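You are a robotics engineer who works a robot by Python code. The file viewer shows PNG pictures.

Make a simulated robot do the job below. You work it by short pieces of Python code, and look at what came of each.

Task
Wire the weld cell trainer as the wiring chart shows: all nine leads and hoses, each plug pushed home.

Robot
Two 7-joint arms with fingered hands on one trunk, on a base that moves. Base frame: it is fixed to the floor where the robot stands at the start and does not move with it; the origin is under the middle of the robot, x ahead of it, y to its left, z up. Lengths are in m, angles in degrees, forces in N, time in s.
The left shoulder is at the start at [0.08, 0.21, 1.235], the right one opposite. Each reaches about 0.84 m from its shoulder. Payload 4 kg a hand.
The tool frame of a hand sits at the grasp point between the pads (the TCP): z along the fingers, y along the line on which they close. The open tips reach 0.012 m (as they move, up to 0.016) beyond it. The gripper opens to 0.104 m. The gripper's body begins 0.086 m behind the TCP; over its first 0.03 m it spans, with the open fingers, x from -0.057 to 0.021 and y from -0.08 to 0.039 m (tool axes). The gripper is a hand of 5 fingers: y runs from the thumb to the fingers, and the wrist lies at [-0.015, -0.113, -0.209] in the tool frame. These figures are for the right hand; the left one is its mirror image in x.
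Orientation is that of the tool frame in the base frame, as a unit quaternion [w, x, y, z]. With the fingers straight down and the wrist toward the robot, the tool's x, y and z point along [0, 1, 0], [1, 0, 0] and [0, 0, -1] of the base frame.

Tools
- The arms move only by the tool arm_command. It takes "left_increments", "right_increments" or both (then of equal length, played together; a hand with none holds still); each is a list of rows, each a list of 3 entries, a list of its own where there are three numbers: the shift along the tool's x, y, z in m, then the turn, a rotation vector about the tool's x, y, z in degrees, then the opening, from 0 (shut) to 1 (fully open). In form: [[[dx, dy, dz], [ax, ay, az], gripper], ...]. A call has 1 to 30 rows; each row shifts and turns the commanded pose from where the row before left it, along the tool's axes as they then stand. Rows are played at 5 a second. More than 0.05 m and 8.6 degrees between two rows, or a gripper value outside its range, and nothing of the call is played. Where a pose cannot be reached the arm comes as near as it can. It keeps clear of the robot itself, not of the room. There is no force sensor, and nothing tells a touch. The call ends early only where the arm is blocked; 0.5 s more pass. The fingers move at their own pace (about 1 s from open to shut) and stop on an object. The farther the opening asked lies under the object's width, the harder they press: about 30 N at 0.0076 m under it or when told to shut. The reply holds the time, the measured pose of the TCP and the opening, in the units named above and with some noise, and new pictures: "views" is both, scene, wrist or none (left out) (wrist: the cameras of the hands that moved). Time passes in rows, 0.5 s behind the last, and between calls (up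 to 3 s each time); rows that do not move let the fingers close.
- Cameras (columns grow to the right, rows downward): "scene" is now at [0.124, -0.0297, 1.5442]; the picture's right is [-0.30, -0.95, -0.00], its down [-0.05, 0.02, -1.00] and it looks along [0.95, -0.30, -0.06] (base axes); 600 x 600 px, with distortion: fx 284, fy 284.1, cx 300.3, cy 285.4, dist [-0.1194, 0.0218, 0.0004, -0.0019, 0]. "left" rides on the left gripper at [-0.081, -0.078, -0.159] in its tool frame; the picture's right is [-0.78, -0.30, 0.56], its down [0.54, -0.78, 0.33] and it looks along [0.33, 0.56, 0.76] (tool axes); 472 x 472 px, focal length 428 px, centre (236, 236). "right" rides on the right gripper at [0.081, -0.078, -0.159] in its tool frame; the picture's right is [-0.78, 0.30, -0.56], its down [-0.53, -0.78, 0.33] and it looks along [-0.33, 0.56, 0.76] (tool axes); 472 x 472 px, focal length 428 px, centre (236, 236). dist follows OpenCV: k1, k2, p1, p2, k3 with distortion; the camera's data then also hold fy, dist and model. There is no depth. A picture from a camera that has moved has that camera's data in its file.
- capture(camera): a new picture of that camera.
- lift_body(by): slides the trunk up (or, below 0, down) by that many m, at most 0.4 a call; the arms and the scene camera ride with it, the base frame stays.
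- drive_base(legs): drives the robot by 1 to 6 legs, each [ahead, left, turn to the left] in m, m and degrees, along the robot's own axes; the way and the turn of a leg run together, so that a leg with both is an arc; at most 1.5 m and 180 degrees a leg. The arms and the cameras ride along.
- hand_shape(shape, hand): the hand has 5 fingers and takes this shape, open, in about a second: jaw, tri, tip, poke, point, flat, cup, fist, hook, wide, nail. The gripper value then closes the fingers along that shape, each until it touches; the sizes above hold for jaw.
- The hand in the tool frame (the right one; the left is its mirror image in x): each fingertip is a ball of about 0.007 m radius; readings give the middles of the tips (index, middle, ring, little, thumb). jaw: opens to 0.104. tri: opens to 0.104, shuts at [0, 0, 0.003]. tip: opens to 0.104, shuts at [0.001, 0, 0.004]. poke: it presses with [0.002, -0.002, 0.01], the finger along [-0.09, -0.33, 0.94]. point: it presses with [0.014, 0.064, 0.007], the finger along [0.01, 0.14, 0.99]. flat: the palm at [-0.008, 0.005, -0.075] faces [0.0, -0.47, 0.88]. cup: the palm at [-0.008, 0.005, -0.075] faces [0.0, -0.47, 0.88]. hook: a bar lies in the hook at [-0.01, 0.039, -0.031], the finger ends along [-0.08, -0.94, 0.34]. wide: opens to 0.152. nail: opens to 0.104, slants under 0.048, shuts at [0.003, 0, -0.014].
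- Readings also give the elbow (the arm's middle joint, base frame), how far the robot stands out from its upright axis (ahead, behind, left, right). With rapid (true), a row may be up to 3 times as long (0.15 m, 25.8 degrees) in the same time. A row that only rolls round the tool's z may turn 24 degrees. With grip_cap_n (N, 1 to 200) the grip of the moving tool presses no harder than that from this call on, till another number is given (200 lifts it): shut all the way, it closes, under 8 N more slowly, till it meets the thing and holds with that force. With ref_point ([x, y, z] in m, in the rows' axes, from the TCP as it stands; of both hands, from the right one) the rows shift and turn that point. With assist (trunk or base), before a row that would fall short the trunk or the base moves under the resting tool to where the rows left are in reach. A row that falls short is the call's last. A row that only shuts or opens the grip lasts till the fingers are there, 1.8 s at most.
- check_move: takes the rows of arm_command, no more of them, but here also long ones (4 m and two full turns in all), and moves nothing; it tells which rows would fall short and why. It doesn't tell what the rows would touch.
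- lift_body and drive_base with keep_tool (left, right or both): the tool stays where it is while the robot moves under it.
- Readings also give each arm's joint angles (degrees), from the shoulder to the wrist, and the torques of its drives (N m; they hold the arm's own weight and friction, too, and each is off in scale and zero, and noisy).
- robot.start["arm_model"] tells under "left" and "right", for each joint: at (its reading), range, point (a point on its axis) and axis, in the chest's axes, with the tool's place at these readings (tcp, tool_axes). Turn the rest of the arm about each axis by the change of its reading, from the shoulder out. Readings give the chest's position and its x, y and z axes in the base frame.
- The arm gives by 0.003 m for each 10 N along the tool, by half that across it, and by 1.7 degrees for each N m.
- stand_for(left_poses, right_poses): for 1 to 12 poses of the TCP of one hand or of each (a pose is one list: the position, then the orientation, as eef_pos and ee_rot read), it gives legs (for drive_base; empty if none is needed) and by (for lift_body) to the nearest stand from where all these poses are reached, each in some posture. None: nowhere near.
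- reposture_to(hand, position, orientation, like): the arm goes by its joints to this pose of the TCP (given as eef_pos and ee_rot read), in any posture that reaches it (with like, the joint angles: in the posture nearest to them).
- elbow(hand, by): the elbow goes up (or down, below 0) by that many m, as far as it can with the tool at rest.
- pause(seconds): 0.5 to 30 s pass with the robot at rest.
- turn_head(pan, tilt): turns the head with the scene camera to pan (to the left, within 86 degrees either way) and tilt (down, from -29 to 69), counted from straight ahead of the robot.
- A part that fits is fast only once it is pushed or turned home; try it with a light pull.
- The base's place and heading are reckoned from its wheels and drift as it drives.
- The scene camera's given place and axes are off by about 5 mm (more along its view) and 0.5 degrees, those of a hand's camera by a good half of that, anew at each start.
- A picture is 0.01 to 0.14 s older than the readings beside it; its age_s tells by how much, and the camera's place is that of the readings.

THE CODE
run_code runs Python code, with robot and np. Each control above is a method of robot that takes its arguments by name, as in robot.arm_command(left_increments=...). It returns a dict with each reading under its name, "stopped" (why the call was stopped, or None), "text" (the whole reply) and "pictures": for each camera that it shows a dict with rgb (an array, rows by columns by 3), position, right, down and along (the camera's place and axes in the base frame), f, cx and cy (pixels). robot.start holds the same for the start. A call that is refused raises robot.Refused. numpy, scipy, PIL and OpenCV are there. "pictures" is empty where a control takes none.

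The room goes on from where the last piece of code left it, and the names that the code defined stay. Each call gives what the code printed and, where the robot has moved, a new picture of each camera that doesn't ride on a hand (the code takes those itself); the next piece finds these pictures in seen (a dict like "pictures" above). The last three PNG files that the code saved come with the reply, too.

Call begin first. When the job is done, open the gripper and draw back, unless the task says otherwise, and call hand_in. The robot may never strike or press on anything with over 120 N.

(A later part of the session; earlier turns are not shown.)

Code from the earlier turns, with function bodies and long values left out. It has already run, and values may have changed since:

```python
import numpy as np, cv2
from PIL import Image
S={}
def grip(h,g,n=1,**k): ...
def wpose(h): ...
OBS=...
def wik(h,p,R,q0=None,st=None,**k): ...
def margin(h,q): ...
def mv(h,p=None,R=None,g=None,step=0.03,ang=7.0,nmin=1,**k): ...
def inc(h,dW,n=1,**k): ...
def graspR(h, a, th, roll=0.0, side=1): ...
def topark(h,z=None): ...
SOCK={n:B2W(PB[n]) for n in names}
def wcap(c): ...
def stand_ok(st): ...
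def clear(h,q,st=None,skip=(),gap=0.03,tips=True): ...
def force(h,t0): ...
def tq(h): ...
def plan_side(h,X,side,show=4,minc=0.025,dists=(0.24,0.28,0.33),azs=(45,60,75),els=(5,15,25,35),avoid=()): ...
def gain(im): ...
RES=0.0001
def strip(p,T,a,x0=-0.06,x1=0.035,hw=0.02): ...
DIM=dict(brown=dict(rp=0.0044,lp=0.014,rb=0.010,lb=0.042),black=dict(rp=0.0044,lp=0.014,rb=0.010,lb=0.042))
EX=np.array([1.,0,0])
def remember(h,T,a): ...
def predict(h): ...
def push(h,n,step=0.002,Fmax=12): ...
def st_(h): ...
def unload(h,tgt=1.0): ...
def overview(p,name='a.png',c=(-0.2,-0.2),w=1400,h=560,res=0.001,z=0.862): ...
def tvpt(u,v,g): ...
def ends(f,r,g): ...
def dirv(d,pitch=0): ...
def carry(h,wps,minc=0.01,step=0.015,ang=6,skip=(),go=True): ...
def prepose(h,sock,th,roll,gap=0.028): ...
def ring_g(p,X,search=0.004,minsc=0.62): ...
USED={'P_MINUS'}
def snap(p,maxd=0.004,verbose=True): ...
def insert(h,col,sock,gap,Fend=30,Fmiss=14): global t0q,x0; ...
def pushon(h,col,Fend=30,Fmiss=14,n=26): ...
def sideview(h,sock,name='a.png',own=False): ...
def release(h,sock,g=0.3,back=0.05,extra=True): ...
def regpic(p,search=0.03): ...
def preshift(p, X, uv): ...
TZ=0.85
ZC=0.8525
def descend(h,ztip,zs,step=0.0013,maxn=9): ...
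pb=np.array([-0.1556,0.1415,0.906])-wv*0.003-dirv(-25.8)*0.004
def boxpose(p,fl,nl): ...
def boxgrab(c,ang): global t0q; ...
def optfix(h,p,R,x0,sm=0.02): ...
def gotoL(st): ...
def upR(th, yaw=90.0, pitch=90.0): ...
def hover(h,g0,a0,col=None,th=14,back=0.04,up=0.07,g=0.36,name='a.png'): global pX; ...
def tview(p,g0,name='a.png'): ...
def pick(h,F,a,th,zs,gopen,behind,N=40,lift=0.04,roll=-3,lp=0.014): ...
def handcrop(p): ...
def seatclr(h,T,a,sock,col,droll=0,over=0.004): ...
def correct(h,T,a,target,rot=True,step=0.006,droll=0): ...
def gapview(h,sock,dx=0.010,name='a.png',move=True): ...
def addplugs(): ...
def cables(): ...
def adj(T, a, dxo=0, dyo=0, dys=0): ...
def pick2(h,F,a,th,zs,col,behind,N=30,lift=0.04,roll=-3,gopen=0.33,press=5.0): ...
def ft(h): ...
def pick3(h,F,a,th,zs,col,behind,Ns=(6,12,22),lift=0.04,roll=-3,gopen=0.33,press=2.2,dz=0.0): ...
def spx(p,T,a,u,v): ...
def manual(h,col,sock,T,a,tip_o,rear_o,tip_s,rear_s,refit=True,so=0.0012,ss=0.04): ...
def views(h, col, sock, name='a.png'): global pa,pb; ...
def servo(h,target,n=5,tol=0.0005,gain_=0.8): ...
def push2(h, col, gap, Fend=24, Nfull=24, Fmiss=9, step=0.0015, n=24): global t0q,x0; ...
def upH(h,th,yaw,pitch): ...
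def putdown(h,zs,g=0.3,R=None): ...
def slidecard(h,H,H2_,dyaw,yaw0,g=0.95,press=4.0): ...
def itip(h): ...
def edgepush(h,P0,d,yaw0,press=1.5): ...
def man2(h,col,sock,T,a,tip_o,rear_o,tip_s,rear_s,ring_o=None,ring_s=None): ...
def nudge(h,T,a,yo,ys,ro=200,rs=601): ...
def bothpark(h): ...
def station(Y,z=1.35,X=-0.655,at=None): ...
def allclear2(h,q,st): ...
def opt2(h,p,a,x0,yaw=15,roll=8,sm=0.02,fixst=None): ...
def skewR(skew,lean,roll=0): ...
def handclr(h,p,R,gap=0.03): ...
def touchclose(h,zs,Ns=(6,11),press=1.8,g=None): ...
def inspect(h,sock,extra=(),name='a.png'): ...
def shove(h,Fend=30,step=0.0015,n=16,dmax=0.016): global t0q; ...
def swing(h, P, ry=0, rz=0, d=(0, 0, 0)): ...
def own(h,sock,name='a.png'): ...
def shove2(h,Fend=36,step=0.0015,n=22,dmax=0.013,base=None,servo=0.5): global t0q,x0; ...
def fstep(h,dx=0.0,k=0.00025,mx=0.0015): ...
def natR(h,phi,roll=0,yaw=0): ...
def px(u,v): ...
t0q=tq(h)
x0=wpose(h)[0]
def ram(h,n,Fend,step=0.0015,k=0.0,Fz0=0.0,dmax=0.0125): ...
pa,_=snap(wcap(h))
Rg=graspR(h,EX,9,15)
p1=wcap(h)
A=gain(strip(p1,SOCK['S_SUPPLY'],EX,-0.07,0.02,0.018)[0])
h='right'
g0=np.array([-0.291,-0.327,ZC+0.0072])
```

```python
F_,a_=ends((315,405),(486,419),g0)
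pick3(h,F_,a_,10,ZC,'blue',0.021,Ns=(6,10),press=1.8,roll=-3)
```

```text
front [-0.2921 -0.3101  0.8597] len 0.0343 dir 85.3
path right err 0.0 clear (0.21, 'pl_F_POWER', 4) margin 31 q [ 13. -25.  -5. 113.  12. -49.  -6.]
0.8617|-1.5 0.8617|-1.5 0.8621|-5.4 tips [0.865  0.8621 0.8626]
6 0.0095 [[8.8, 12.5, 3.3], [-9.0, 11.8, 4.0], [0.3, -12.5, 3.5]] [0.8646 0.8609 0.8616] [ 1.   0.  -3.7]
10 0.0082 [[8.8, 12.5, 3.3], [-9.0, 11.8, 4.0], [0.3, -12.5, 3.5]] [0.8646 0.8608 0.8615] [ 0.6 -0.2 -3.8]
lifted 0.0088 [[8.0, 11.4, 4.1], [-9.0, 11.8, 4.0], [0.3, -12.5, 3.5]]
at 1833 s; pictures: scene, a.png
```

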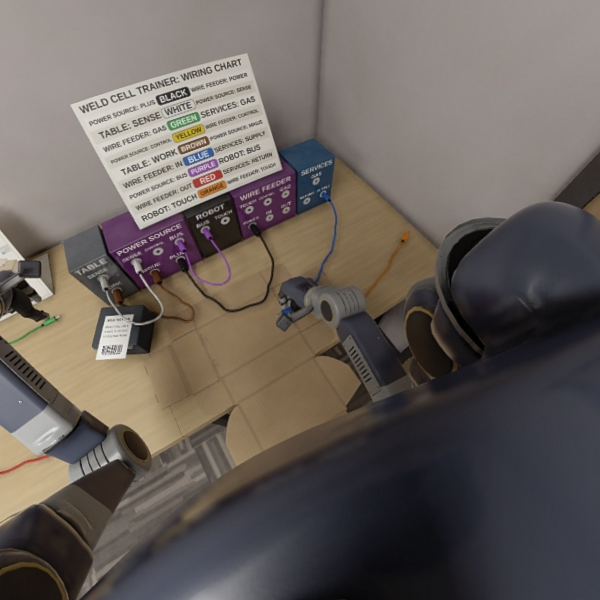

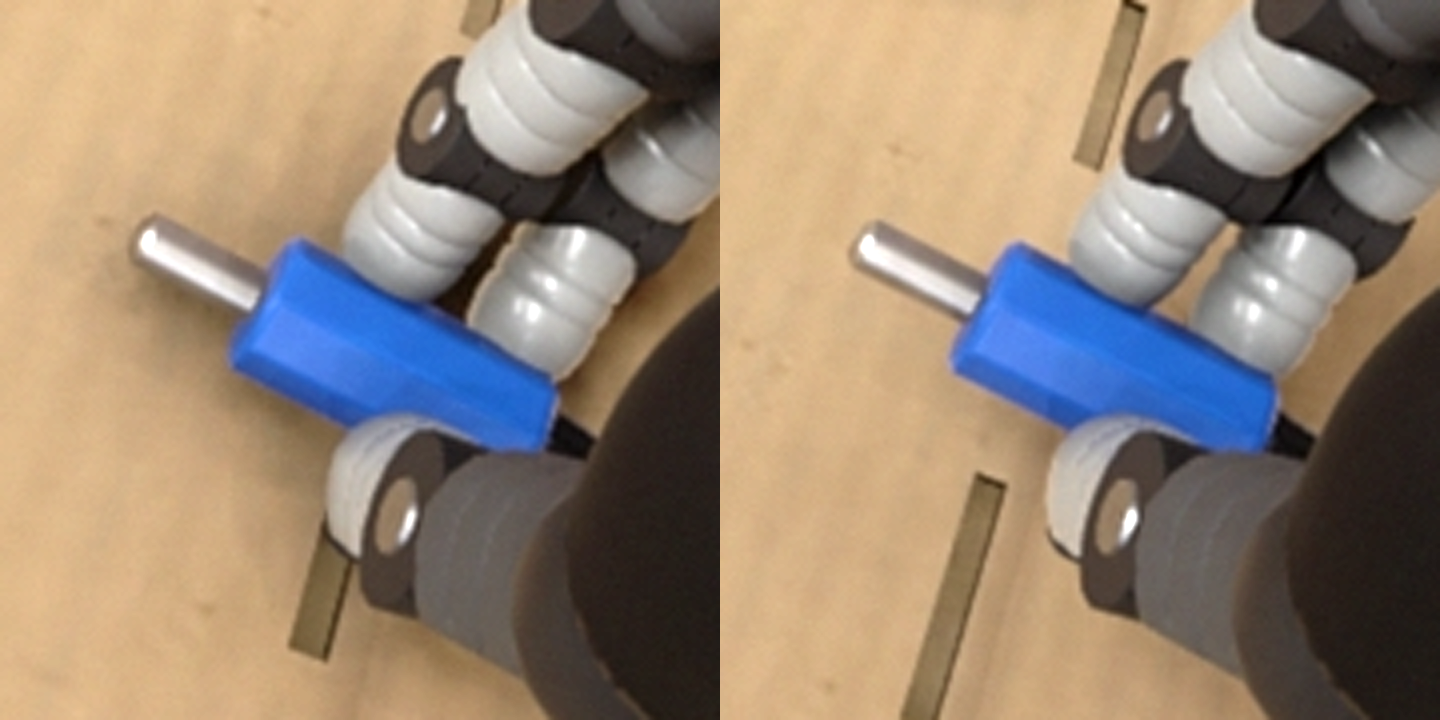

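```python
pi_,Ri=prepose(h,'F_IN',10,18,gap=0.04)
p0,R0=wpose(h); Rm=graspR(h,dirv(45),10,8)
wps=[(np.array([-0.22,-0.40,0.915]),Rm),(pi_+[-0.04,0,0.008],Ri),(pi_,Ri)]
carry(h,wps,skip=('table','card'),step=0.012,ang=5)
print(ft(h))
sv=plan_side('left',SOCK['F_IN']-[0.03,0,0],1,avoid=cables(),els=(15,25,35),azs=(50,60,70),minc=0.028)
Image.fromarray(handcrop(wcap(h))).save('a.png')
```

```text
path right err 0.0 clear (0.028, 'pl_F_POWER', 2) margin 27 q [ 12.  39. -13.  53. -11. -82.  94.]
end err [0.3 0.6 0.3] 0.4 width 0.0087 [11.8, 38.2, -12.6, 54.7, -11.1, -83.2, 93.5]
[[8.6, 11.8, 4.4], [-9.0, 11.8, 4.0], [0.3, -12.5, 3.5]]
4.8 (0.33, 60, 15, 160) [   3.   45.  -82.   62.   21.   -5. -100.] (0.035, 'other', 1)
4.9 (0.33, 50, 15, 140) [ -6.  36. -60.  64.   4. -16. -77.] (0.028, 'other', 15)
5.0 (0.33, 50, 15, -180) [-68.  25.  35.  62.  26. -15. 171.] (0.034, 'other', 1)
5.09 (0.33, 60, 15, 140) [   5.   53.  -89.   60.   63.   -2. -112.] (0.042, 'other', 10)
at 1838 s; pictures: scene, a.png
```

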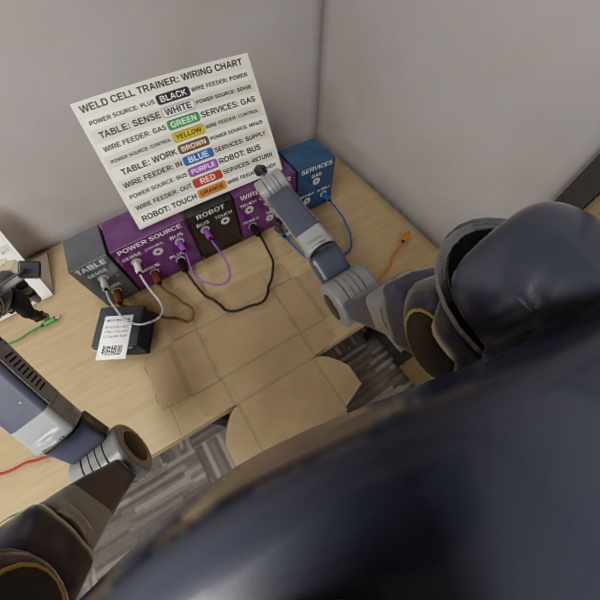

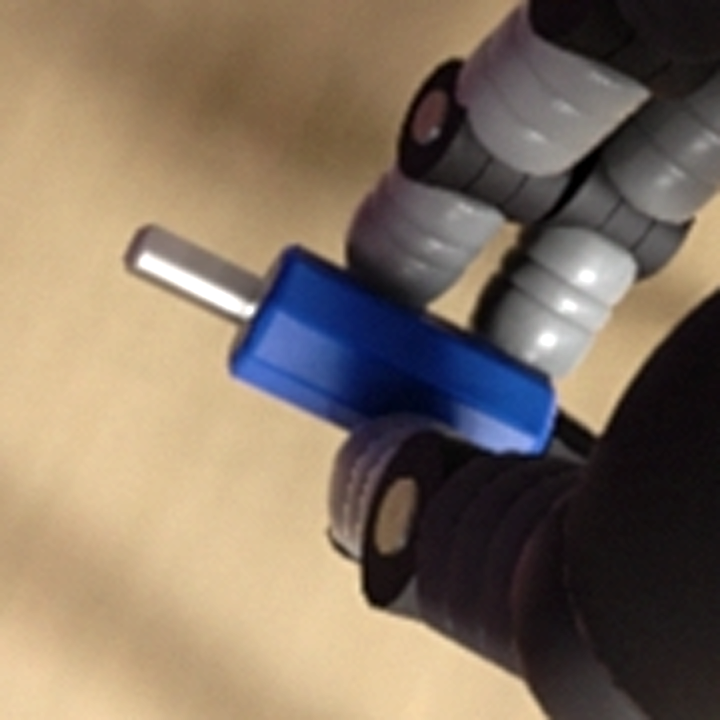

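```python
mv('left',sv[0][4],sv[0][5],g=0.3)
T,a=views(h,'blue','F_IN')
```

```text
snap right NONE
snap left ['F_TOUCH', 'F_CTRL', 'F_GAS', 'F_OUT'] 0 [ 0.6 -1.7  0.6] [-0.04  0.    0.01] res px 0.14
pred tip-socket [-39.9  -0.1  -1. ]
at 1844 s; pictures: scene, a.png
```

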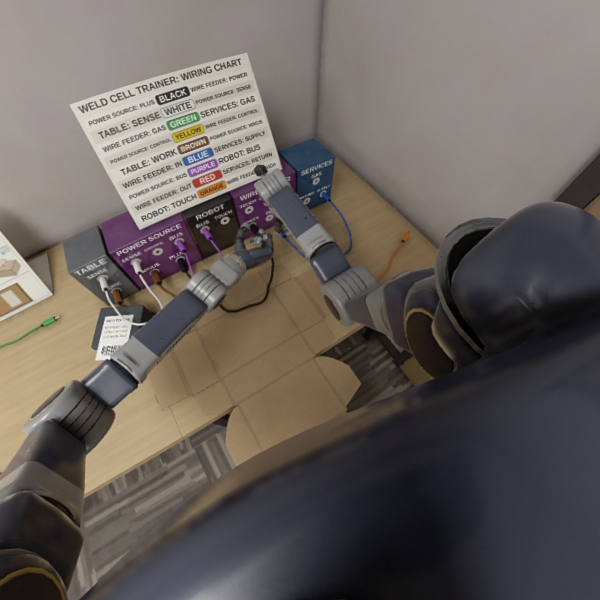

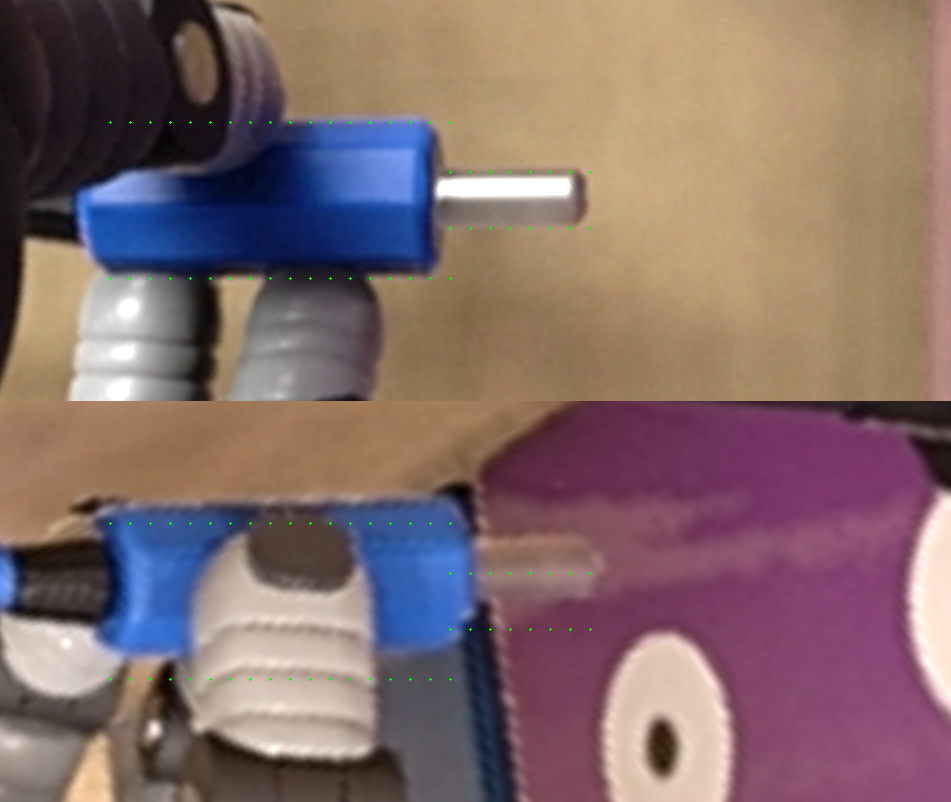

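```python
T,a=man2(h,'blue','F_IN',T,a,(586,197),(85,198),(597,568),(100,581))
seatclr(h,T,a,'F_IN','blue')
correct(h,T,a,SOCK['F_IN']-[0.018,0,0])
T,a=views(h,'blue','F_IN')
```

```text
len 0.0501 res px 1.9 2.3 tip-socket [-40.8   0.5  -3.1] yaw,pitch [-0.1 -1.9]
droll 0 err 0.0001 [  9.  51. -12.  32. -10. -73.  96.] {'chart': (0.007, 21), 'trainer': (0.002, 3), 'table': (0.052, 4)} (0.025, 'pl_F_POWER', 2)
snap right NONE
snap left ['F_TOUCH', 'F_CTRL', 'F_GAS', 'F_IN'] 0 [ 0.5 -1.6  0.7] [-0.03  0.    0.02] res px 0.11
pred tip-socket [-19.4   0.7   0.7]
at 1846 s; pictures: scene, a.png
```

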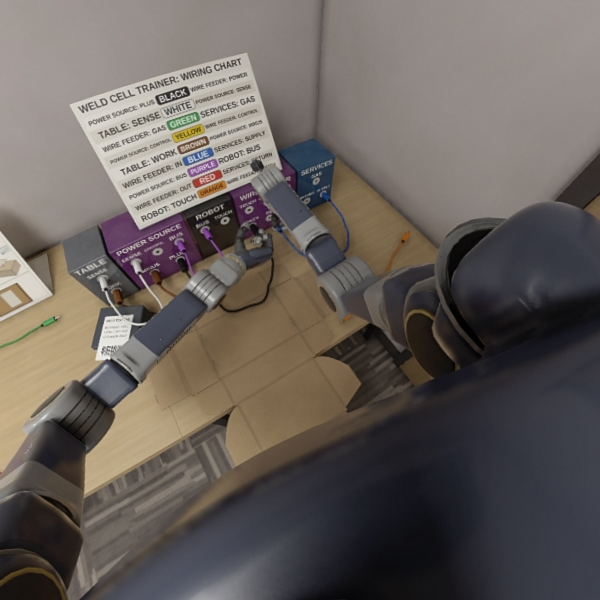

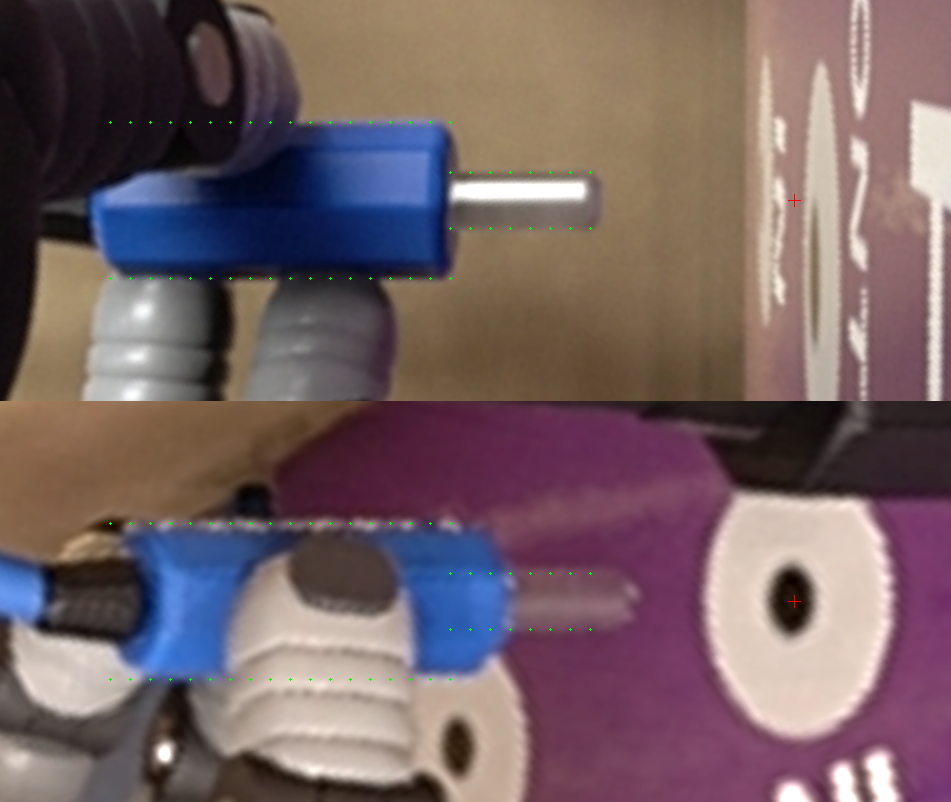

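```python
nudge(h,T,a,200,598,ro=191)
ok=push2(h,'blue',0.0166,Nfull=16,Fend=14)
sideview(h,'F_IN',own=False)
```

```text
off [ 0.   -0.95 -0.6 ]
-2:-1.9|0,0,-0  0:0.3|0,-0,0  2:-0.1|2,-0,0  3:1.9|6,1,-1  GRIP  5:1.3|7,1,-2  6:3.4|10,1,-2  8:3.9|12,1,-2  9:3.7|14,2,-2
[[6.9, 7.8, 3.6], [-7.8, 11.0, 3.7], [-2.6, -12.0, 3.5]]
at 1852 s; pictures: scene, a.png
```

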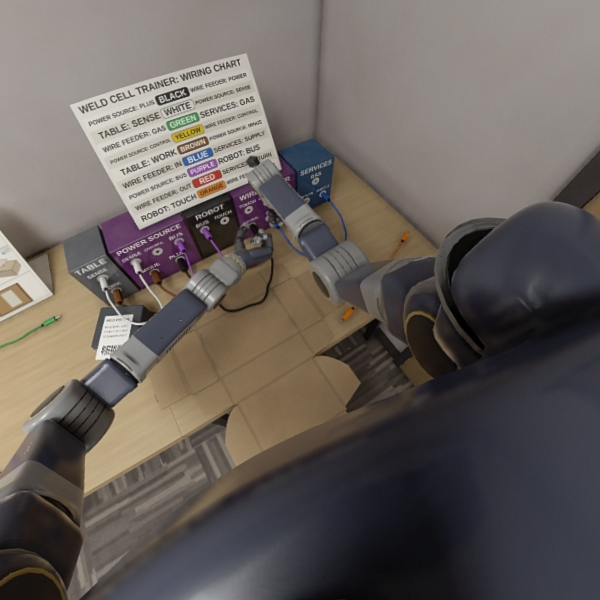

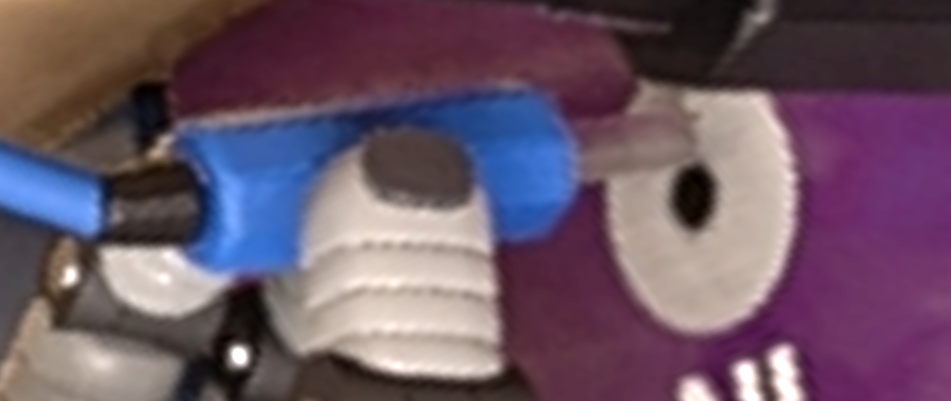

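```python
inc(h,[-0.006,0,0],2); inc(h,[-0.018,0,0],4); print(ft(h),force(h,t0q).round(1))
T,a=views(h,'blue','F_IN')
```

```text
[[8.5, 9.5, 3.3], [-8.1, 9.8, 3.6], [3.3, -13.4, 2.9]] [ 0.2 -0.3 -0.5]
snap right NONE
snap left ['F_TOUCH', 'F_CTRL', 'F_GAS'] 0 [ 0.7 -1.3  0.1] [-0.05  0.04 -0.01] res px 0.24
pred tip-socket [-16.7   0.2   0.8]
at 1854 s; pictures: scene, a.png
```

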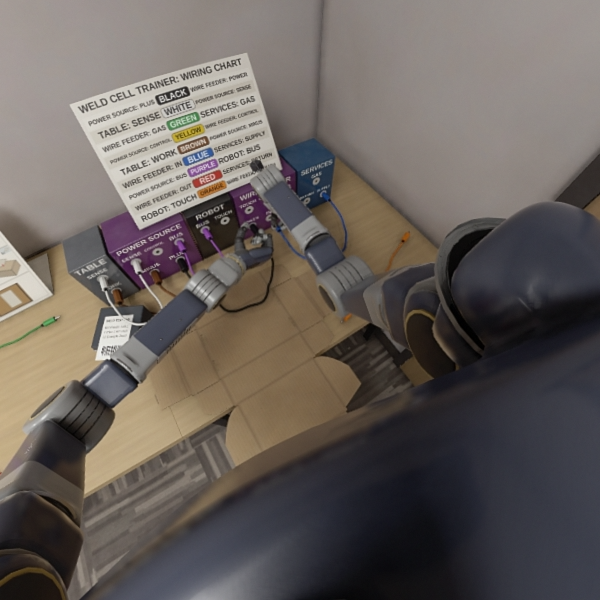

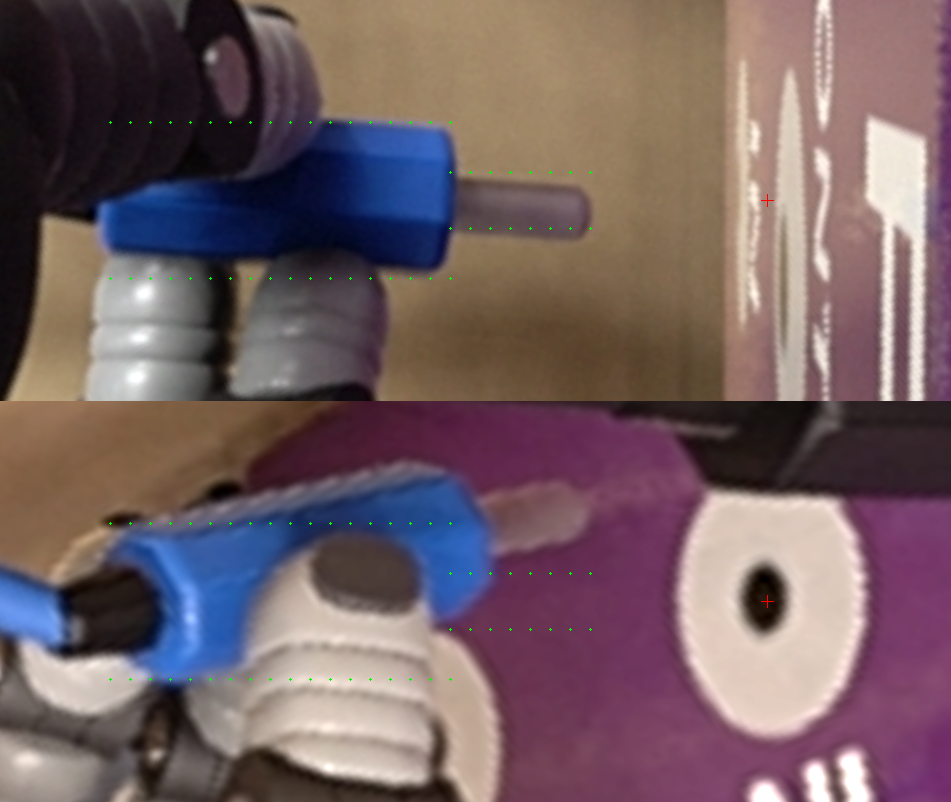

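```python
grip(h,0.0,grip_cap_n=11)
T,a=man2(h,'blue','F_IN',T,a,(592,214),(100,183),(585,512),(135,612),ring_o=(742,194))
seatclr(h,T,a,'F_IN','blue')
correct(h,T,a,SOCK['F_IN']-[0.014,0,0])
T,a=views(h,'blue','F_IN')
```

```text
len 0.0504 res px 0.6 0.2 tip-socket [-15.   -2.9 -10.3] yaw,pitch [ -4.6 -13.5]
droll 0 err 0.0 [ 12.  37. -12.  52. -11. -64.  94.] {'chart': (0.055, 21), 'trainer': (0.006, 3), 'table': (0.052, 4)} (0.025, 'pl_F_POWER', 2)
snap right ['F_CTRL', 'F_GAS', 'F_IN', 'F_OUT', 'S_RETURN'] 0 [ 1.8 -0.9  0.3] [-0.01  0.01  0.02] res px 0.12
snap left ['F_TOUCH', 'F_CTRL', 'F_GAS'] 0 [ 0.6 -1.3  0.1] [-0.05  0.03 -0.01] res px 0.17
pred tip-socket [-14.8   0.5   0.1]
at 1856 s; pictures: scene, a.png
```

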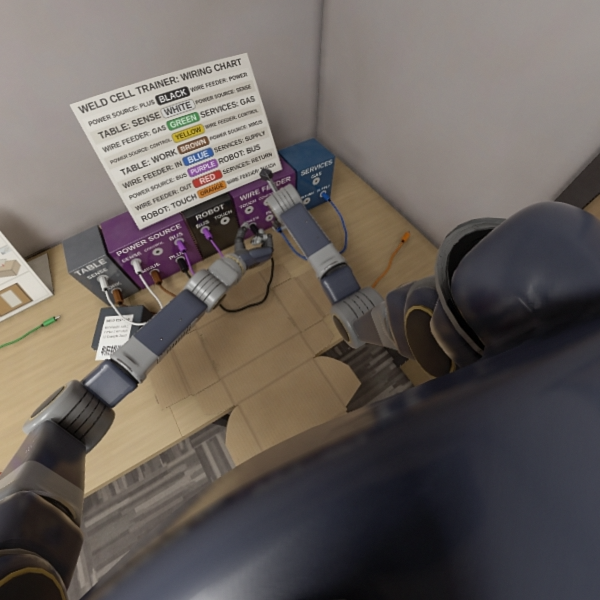

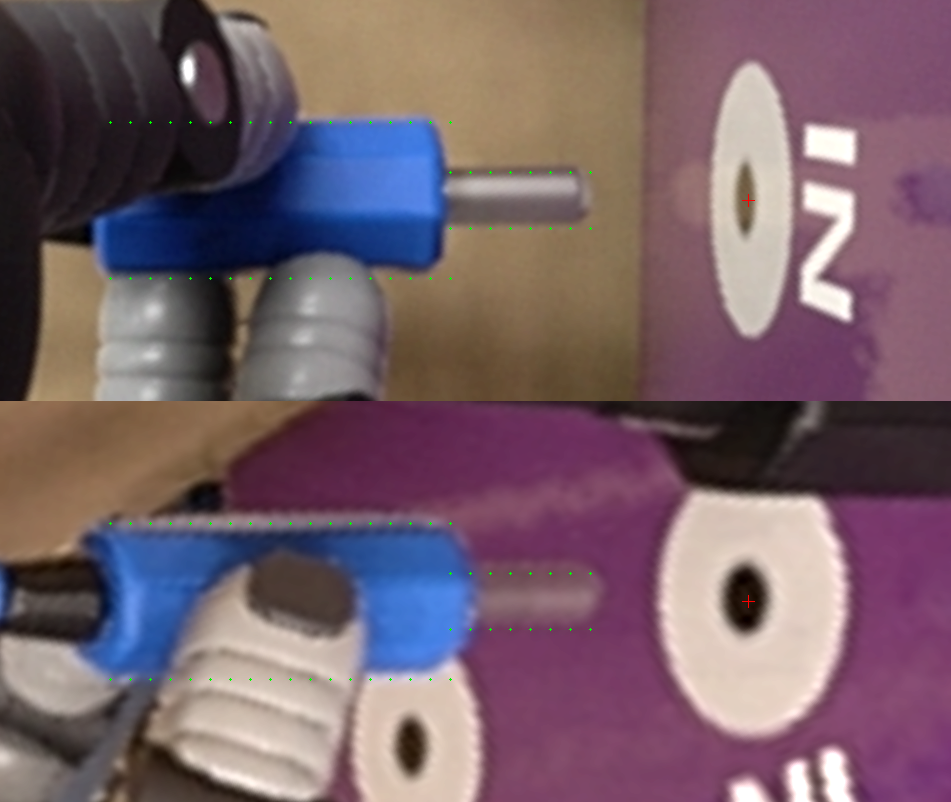

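```python
nudge(h,T,a,195,591,ro=200,rs=599)
inc(h,[0.0125,0,0],4)
T,a=views(h,'blue','F_IN')
```

```text
off [ 0.    0.44 -0.7 ]
snap right ['F_CTRL', 'F_GAS', 'S_RETURN', 'F_IN', 'F_OUT'] 2 [ 1.8 -0.9 -0.1] [ 0.01 -0.02  0.08] res px 0.34
snap left ['F_TOUCH', 'F_CTRL', 'F_GAS'] 0 [ 0.6 -1.2  0.1] [-0.04  0.04 -0.01] res px 0.21
pred tip-socket [-2.4  1.1  0.9]
at 1858 s; pictures: scene, a.png
```

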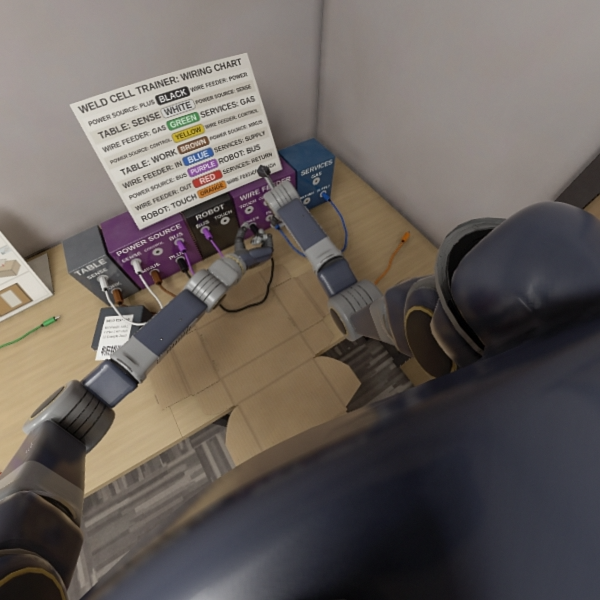

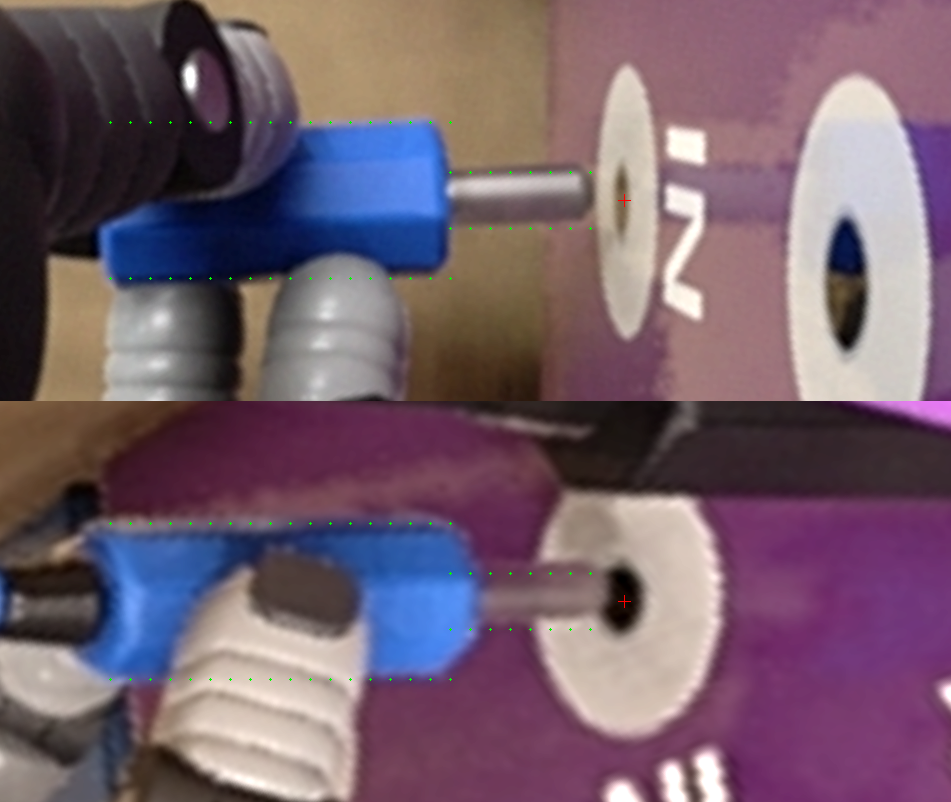

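```python
def trim(h,T,a,yo,ys,ro=200,rs=601,yaw=0,pitch=0,dx=0):
    eo=strip(pa,T,a)[1]; es=strip(pb,T,a)[1]
    d=np.linalg.solve(np.array([eo,es,EX]),np.array([yo-ro,ys-rs,0])*RES); print('off',(d*1000).round(2))
    swing(h,T,ry=pitch,rz=-yaw,d=-d+[dx,0,0])   # yaw: present heading (+ left); pitch: present nose-up
trim(h,T,a,192,591,ro=202,rs=601,yaw=2.0,pitch=-1.0)
T,a=views(h,'blue','F_IN')
```

```text
off [ 0.    0.94 -0.76]
snap right ['F_CTRL', 'F_GAS', 'F_IN', 'F_OUT', 'S_RETURN'] 3 [ 2.4 -0.8 -0.5] [ 0.04 -0.02 -0.  ] res px 0.18
snap left ['F_TOUCH', 'F_CTRL', 'F_GAS'] 0 [ 0.6 -1.2  0.1] [-0.04  0.04 -0.01] res px 0.18
pred tip-socket [-2.6  0.7  2.5]
at 1858 s; pictures: scene, a.png
```

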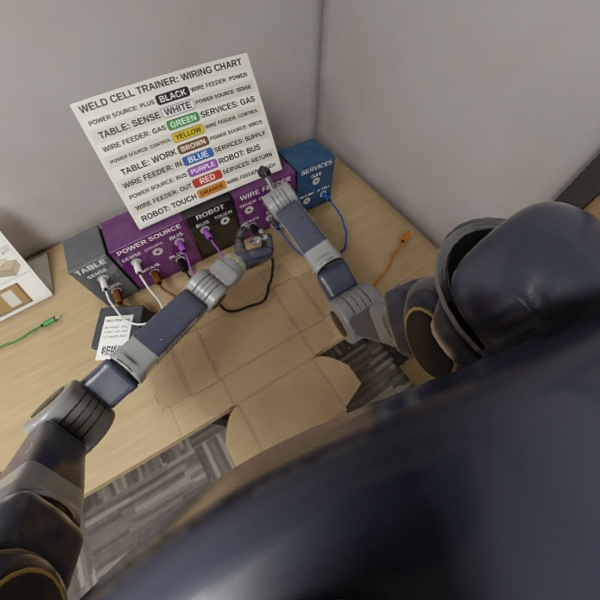

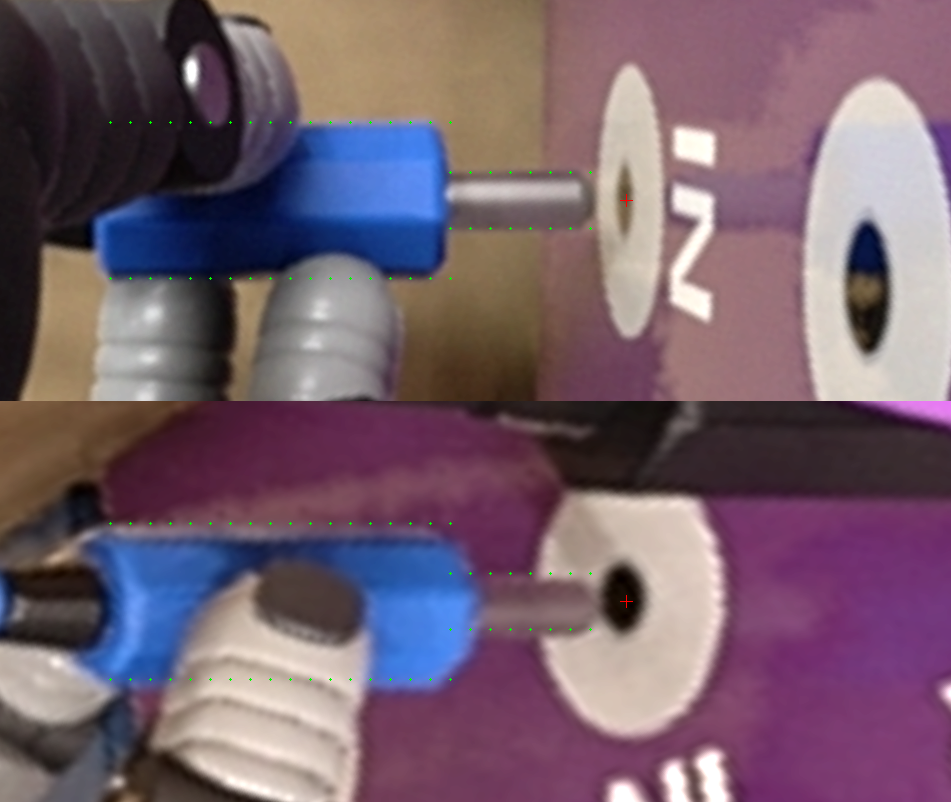

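```python
def push3(h,col,gap,Fend=13,Fmiss=4.5,step=0.0015,n=22,dz=0.0,dy=0.0,N=None):
    global t0q,x0
    lp=DIM[col]['lp']; t0q=tq(h); x0=wpose(h)[0]+[gap,0,0]; c=-gap; log=[]; up=False
    for i in range(n):
        inc(h,[step,dy if i==0 else 0,dz if i==0 else 0]); c+=step; F=force(h,t0q); d=wpose(h)[0]-x0; log.append(f'{c*1e3:.0f}:{d[0]*1e3:.1f}|{F[0]:.0f},{F[1]:.0f},{F[2]:.0f}')
        if F[0]>Fmiss and d[0]<0.0022 and c<0.006: print('  '.join(log)); print('MISSED?'); return False
        if N and not up and d[0]>0.006: grip(h,0.0,grip_cap_n=N); up=True; log.append('GRIP')
        if F[0]>Fend or d[0]>lp+0.005: break
    print('  '.join(log)); print(ft(h)); return True
ok=push3(h,'blue',0.003,dz=-0.0004,Fend=13)
sideview(h,'F_IN',own=True)
```

```text
-2:-1.9|1,-0,-1  0:0.1|1,0,-0  2:1.8|-0,0,0  3:1.3|1,0,0  5:4.6|2,1,0  6:4.4|3,1,-0  8:6.5|4,1,-0  9:8.7|4,1,-0  10:10.6|4,1,-0  12:10.4|4,1,-0  13:9.7|7,1,-1  15:11.2|8,1,-1  16:12.7|9,1,-1  18:14.1|11,1,-2  20:15.4|13,1,-2  21:18.8|10,1,-1  23:18.9|11,1,-2  24:19.1|14,-0,-2
[[9.0, 9.0, 3.1], [-8.6, 9.9, 3.1], [-0.8, -14.4, 3.6]]
snap right NONE
at 1867 s; pictures: scene, a.png
```

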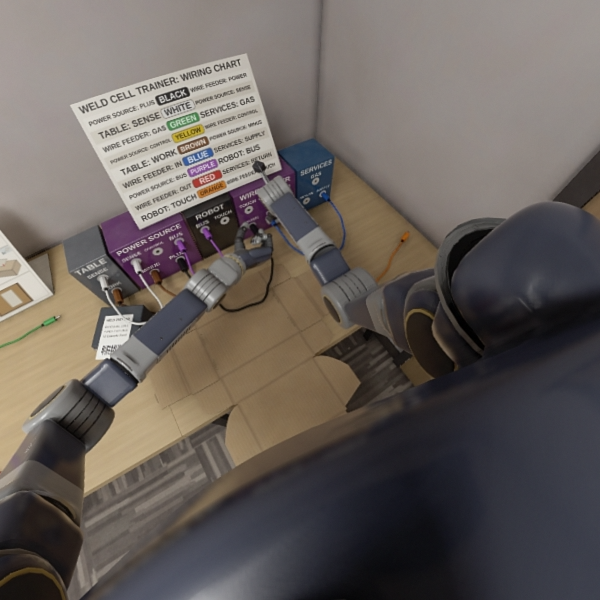

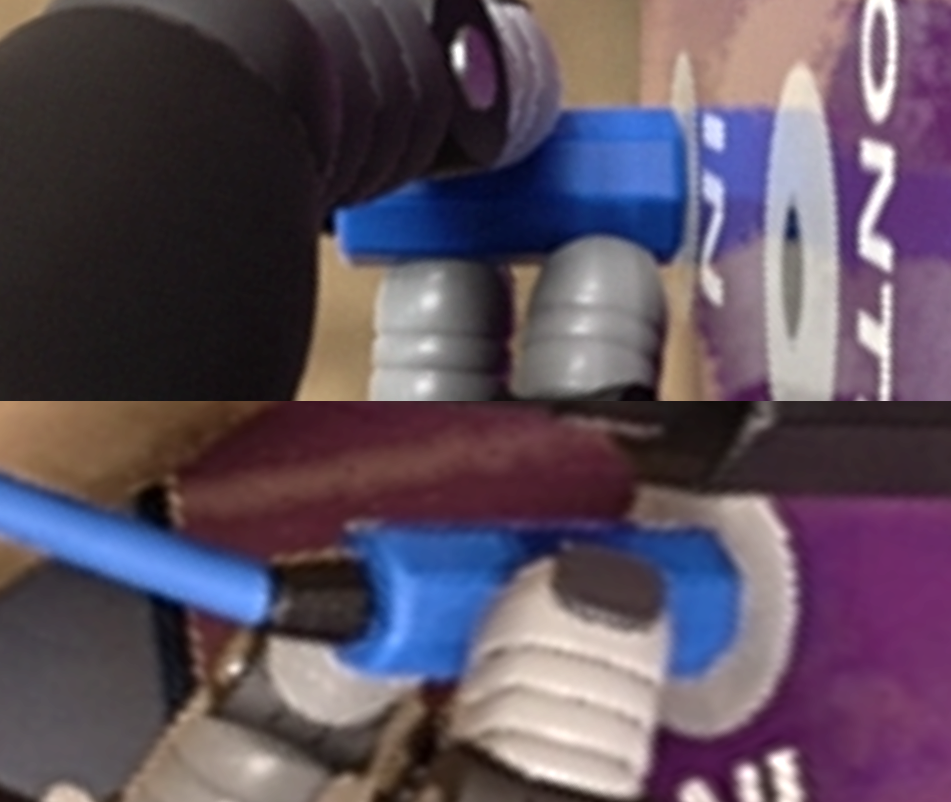

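```python
release(h,'F_IN',g=0.26,back=0.02); addplugs()
```

```text
d [18.7 -1.6 -0.8] F [ 7.   0.7 -0.6] plug dir [-2.   0.7] thumb [0.0008, -0.0132, 0.0034]
  d [17.6 -2.1 -0.6] F [2.7 0.5 0.7] plug dir [-1.8  0.9] thumb [0.0015, -0.0136, 0.0033]
  d [17.5 -1.9 -0.3] F [2.7 0.  0.4] plug dir [-1.9  1. ] thumb [0.0013, -0.0123, 0.0026]
  d [17.5 -1.9 -0.3] F [ 3.1 -0.1 -0.1] plug dir [-1.9  1. ] thumb [0.0013, -0.0123, 0.0026]
  d [17.1 -1.9 -0.3] F [-0.5 -0.5 -0.7] plug dir [-1.9  1.1] thumb [0.0013, -0.0123, 0.0026]
at 1874 s; pictures: scene, a.png
```

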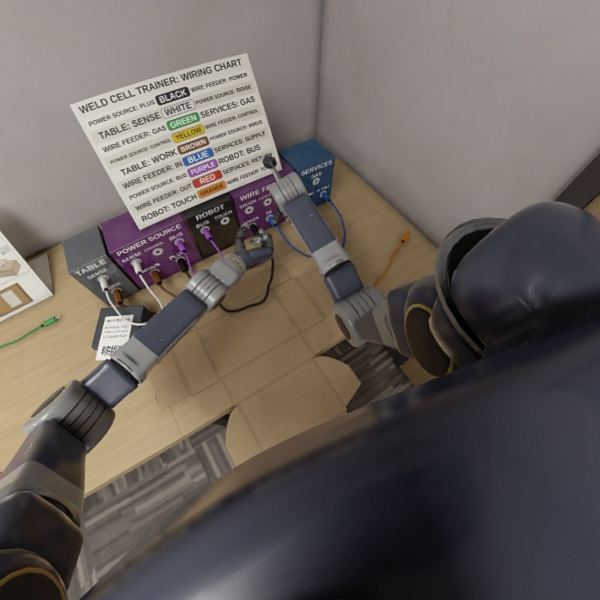

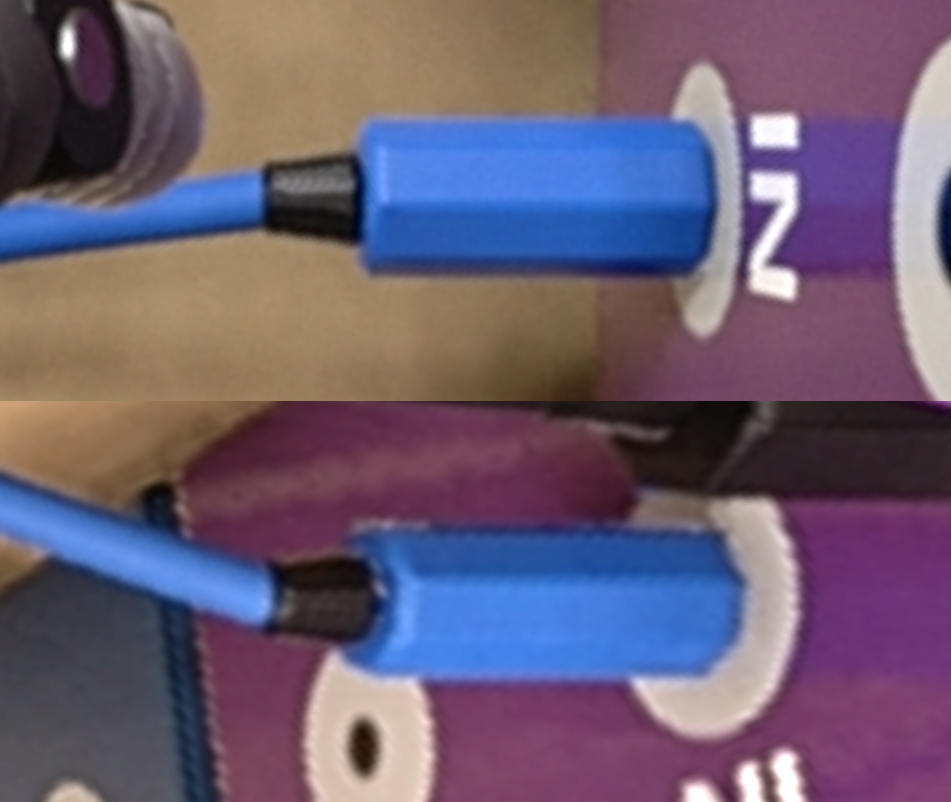

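```python
bothpark(h)
p=station(0.40,1.35,-0.68,at=(-0.13,0.45))
```

```text
path left err 0.0002 clear (0.079, 'other', 12) margin 24 q [ 33.  33. -29. 105.  10. -91.  12.]
left [11.3, 30.0, -1.3, 105.5, 0.6, -92.3, 0.0] [-0.1148  0.1252  1.112 ]
path right err 0.0 clear (0.081, 'trainer', 0) margin 24 q [ 29.  32. -24. 105.   8. -91.  10.]
right [9.6, 29.9, 0.1, 105.8, -0.3, -92.7, 0.1] [-0.1191 -0.4282  1.1115]
base [-0.7218  0.3926  1.045 ]
base [-0.6739  0.3984 -0.055 ]
reloc n 10 d [ 7.5  2.1 -0.1] yaw 0.39 rms px 0.1
base [-0.6757  0.401  -0.4441] 0.185
at 1897 s; pictures: scene, a.png
```

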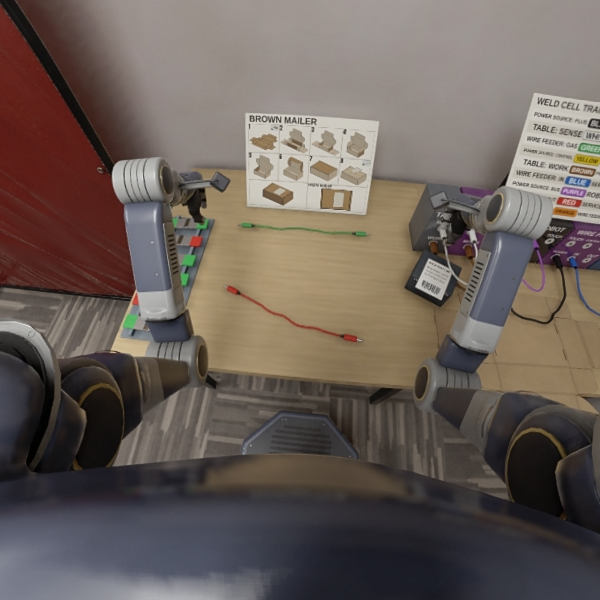

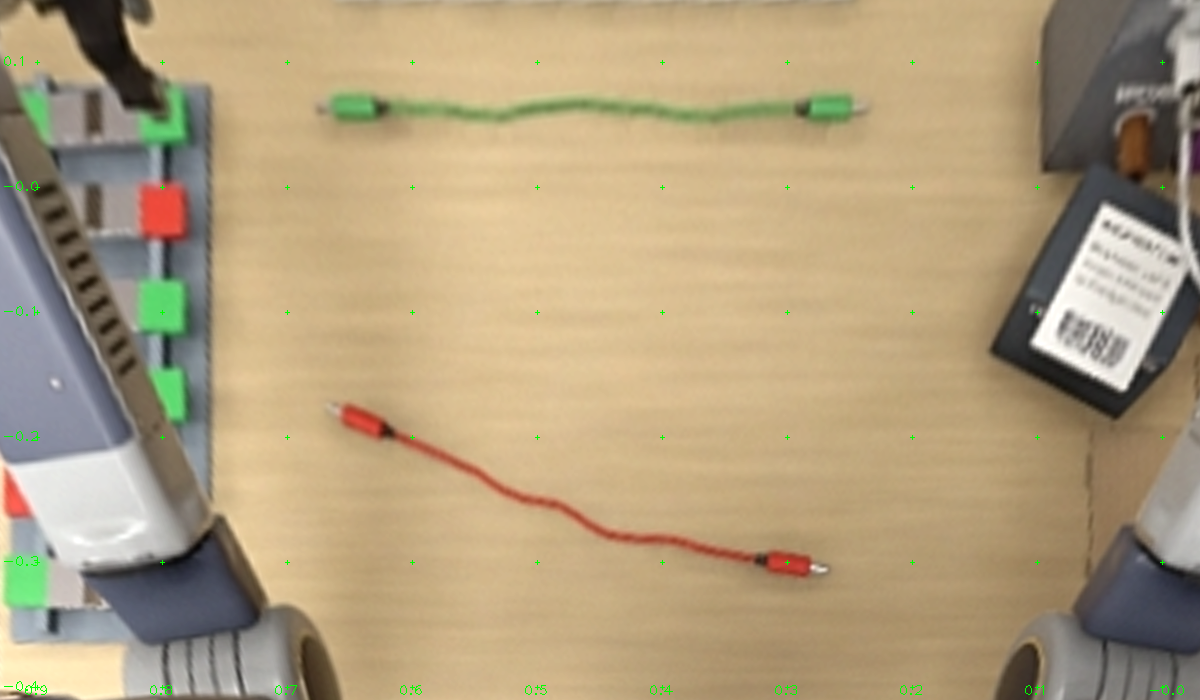

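```python
print({k:(np.round(v[0],2).tolist(),np.round(v[1],2).tolist()) for k,v in OBS.items() if not k.startswith('pl_')})
DIM['red']=dict(DIM['blue']); DIM['green']=dict(DIM['blue'])
for nm,g,hd in (('red',[-0.19,0.637,0.864],62),('green',[0.064,0.645,0.864],90)):
  for Y in (0.5,0.58,0.66):
    for z in (1.25,1.35):
        st=(-0.655,Y,0,z); R=graspR('right',dirv(hd),10,-3)
        q,e=wik('right',np.array(g),R,[10,20,0,90,0,-70,0],st,it=80)
        print(nm,Y,z,round(e,4),q.round(0),round(margin('right',q)),clear('right',q,st,skip=('table',)),'left',clear('left',S['left_joint angles'],st),stand_ok(st))
```

```text
{'table': ([-0.03, 0.05, 0.83], [0.39, 0.9, 0.02]), 'wall': ([0.46, 0.0, 1.0], [0.1, 3.0, 2.0]), 'rwall': ([0.0, -0.97, 1.0], [3.0, 0.1, 2.0]), 'trainer': ([0.08, -0.3, 0.94], [0.06, 0.4, 0.09]), 'chart': ([0.13, -0.31, 1.17], [0.0, 0.21, 0.15]), 'post': ([0.16, -0.31, 1.05], [0.01, 0.17, 0.2]), 'sign': ([0.23, 0.46, 0.98], [0.0, 0.22, 0.15]), 'blk': ([-0.11, 0.06, 0.89], [0.05, 0.06, 0.04]), 'card': ([-0.53, -0.23, 0.85], [0.12, 0.18, 0.0]), 'screen': ([0.05, 1.9, 1.0], [0.03, 0.85, 1.0]), 'signb': ([0.27, 0.46, 0.9], [0.08, 0.22, 0.05]), 'label': ([-0.14, 0.07, 0.92], [0.06, 0.04, 0.0])}
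red 0.5 1.25 0.0 [-42.  35. -22.  67. -27. -90.  91.] 25 (0.303, 'sign', 3) left (0.076, 'table', 46) 0.207
red 0.5 1.35 0.0001 [-44.  33. -24.  50. -29. -75. 102.] 40 (0.303, 'sign', 3) left (0.176, 'table', 46) 0.207
red 0.58 1.25 0.0 [-33.  23. -22.  83. -30. -89.  81.] 26 (0.303, 'sign', 3) left (0.076, 'table', 46) 0.149
red 0.58 1.35 0.0 [-32.  19. -23.  68. -32. -74.  92.] 41 (0.303, 'sign', 3) left (0.176, 'table', 46) 0.149
red 0.66 1.25 0.0001 [-23.  12. -19.  96. -30. -84.  70.] 31 (0.303, 'sign', 3) left (0.076, 'table', 46) 0.098
red 0.66 1.35 0.0 [-22.   8. -20.  81. -34. -68.  81.] 47 (0.303, 'sign', 3) left (0.129, 'screen', 12) 0.098
green 0.5 1.25 0.0258 [-30.  69. -12.   5. -10. -35.  48.] 3 (0.077, 'sign', 4) left (0.076, 'table', 46) 0.207
green 0.5 1.35 0.0617 [-30.  60. -13.   5. -16. -25.  56.] 3 (0.109, 'sign', 4) left (0.176, 'table', 46) 0.207
green 0.58 1.25 0.0001 [-23.  65. -10.  13.  -4. -38.  36.] 11 (0.056, 'sign', 4) left (0.076, 'table', 46) 0.149
green 0.58 1.35 0.031 [-23.  59. -10.   5. -10. -23.  43.] 3 (0.084, 'sign', 4) left (0.176, 'table', 46) 0.149
green 0.66 1.25 0.0 [-14.  54.  -8.  32.   1. -46.  23.] 30 (0.056, 'sign', 4) left (0.076, 'table', 46) 0.098
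green 0.66 1.35 0.0084 [-16.  59.  -7.   5.   0. -22.  25.] 3 (0.064, 'sign', 4) left (0.129, 'screen', 12) 0.098
at 1897 s; pictures: none, as the robot has not moved
```

```python
OBS['levers']=(np.array([-0.14,0.86,0.89]),np.array([0.23,0.10,0.04]),np.eye(3))
station(0.58,1.35,-0.66)
h='right'; g0=np.array([-0.187,0.639,TZ+0.0072]); hover(h,g0,dirv(62),th=10,g=0.33)
```

```text
base [-0.7176  0.5871  0.2559]
base [-0.6619  0.5792 -0.3441]
reloc n 11 d [ 3.4  0.7 -0.2] yaw 0.23 rms px 0.11
base [-0.6616  0.5813 -0.5769] 0.153
path right err 0.0 clear (0.064, 'table', 1) margin 24 q [-29.  16. -20.  86. -28. -83.  79.]
at 1907 s; pictures: scene, a.png
```

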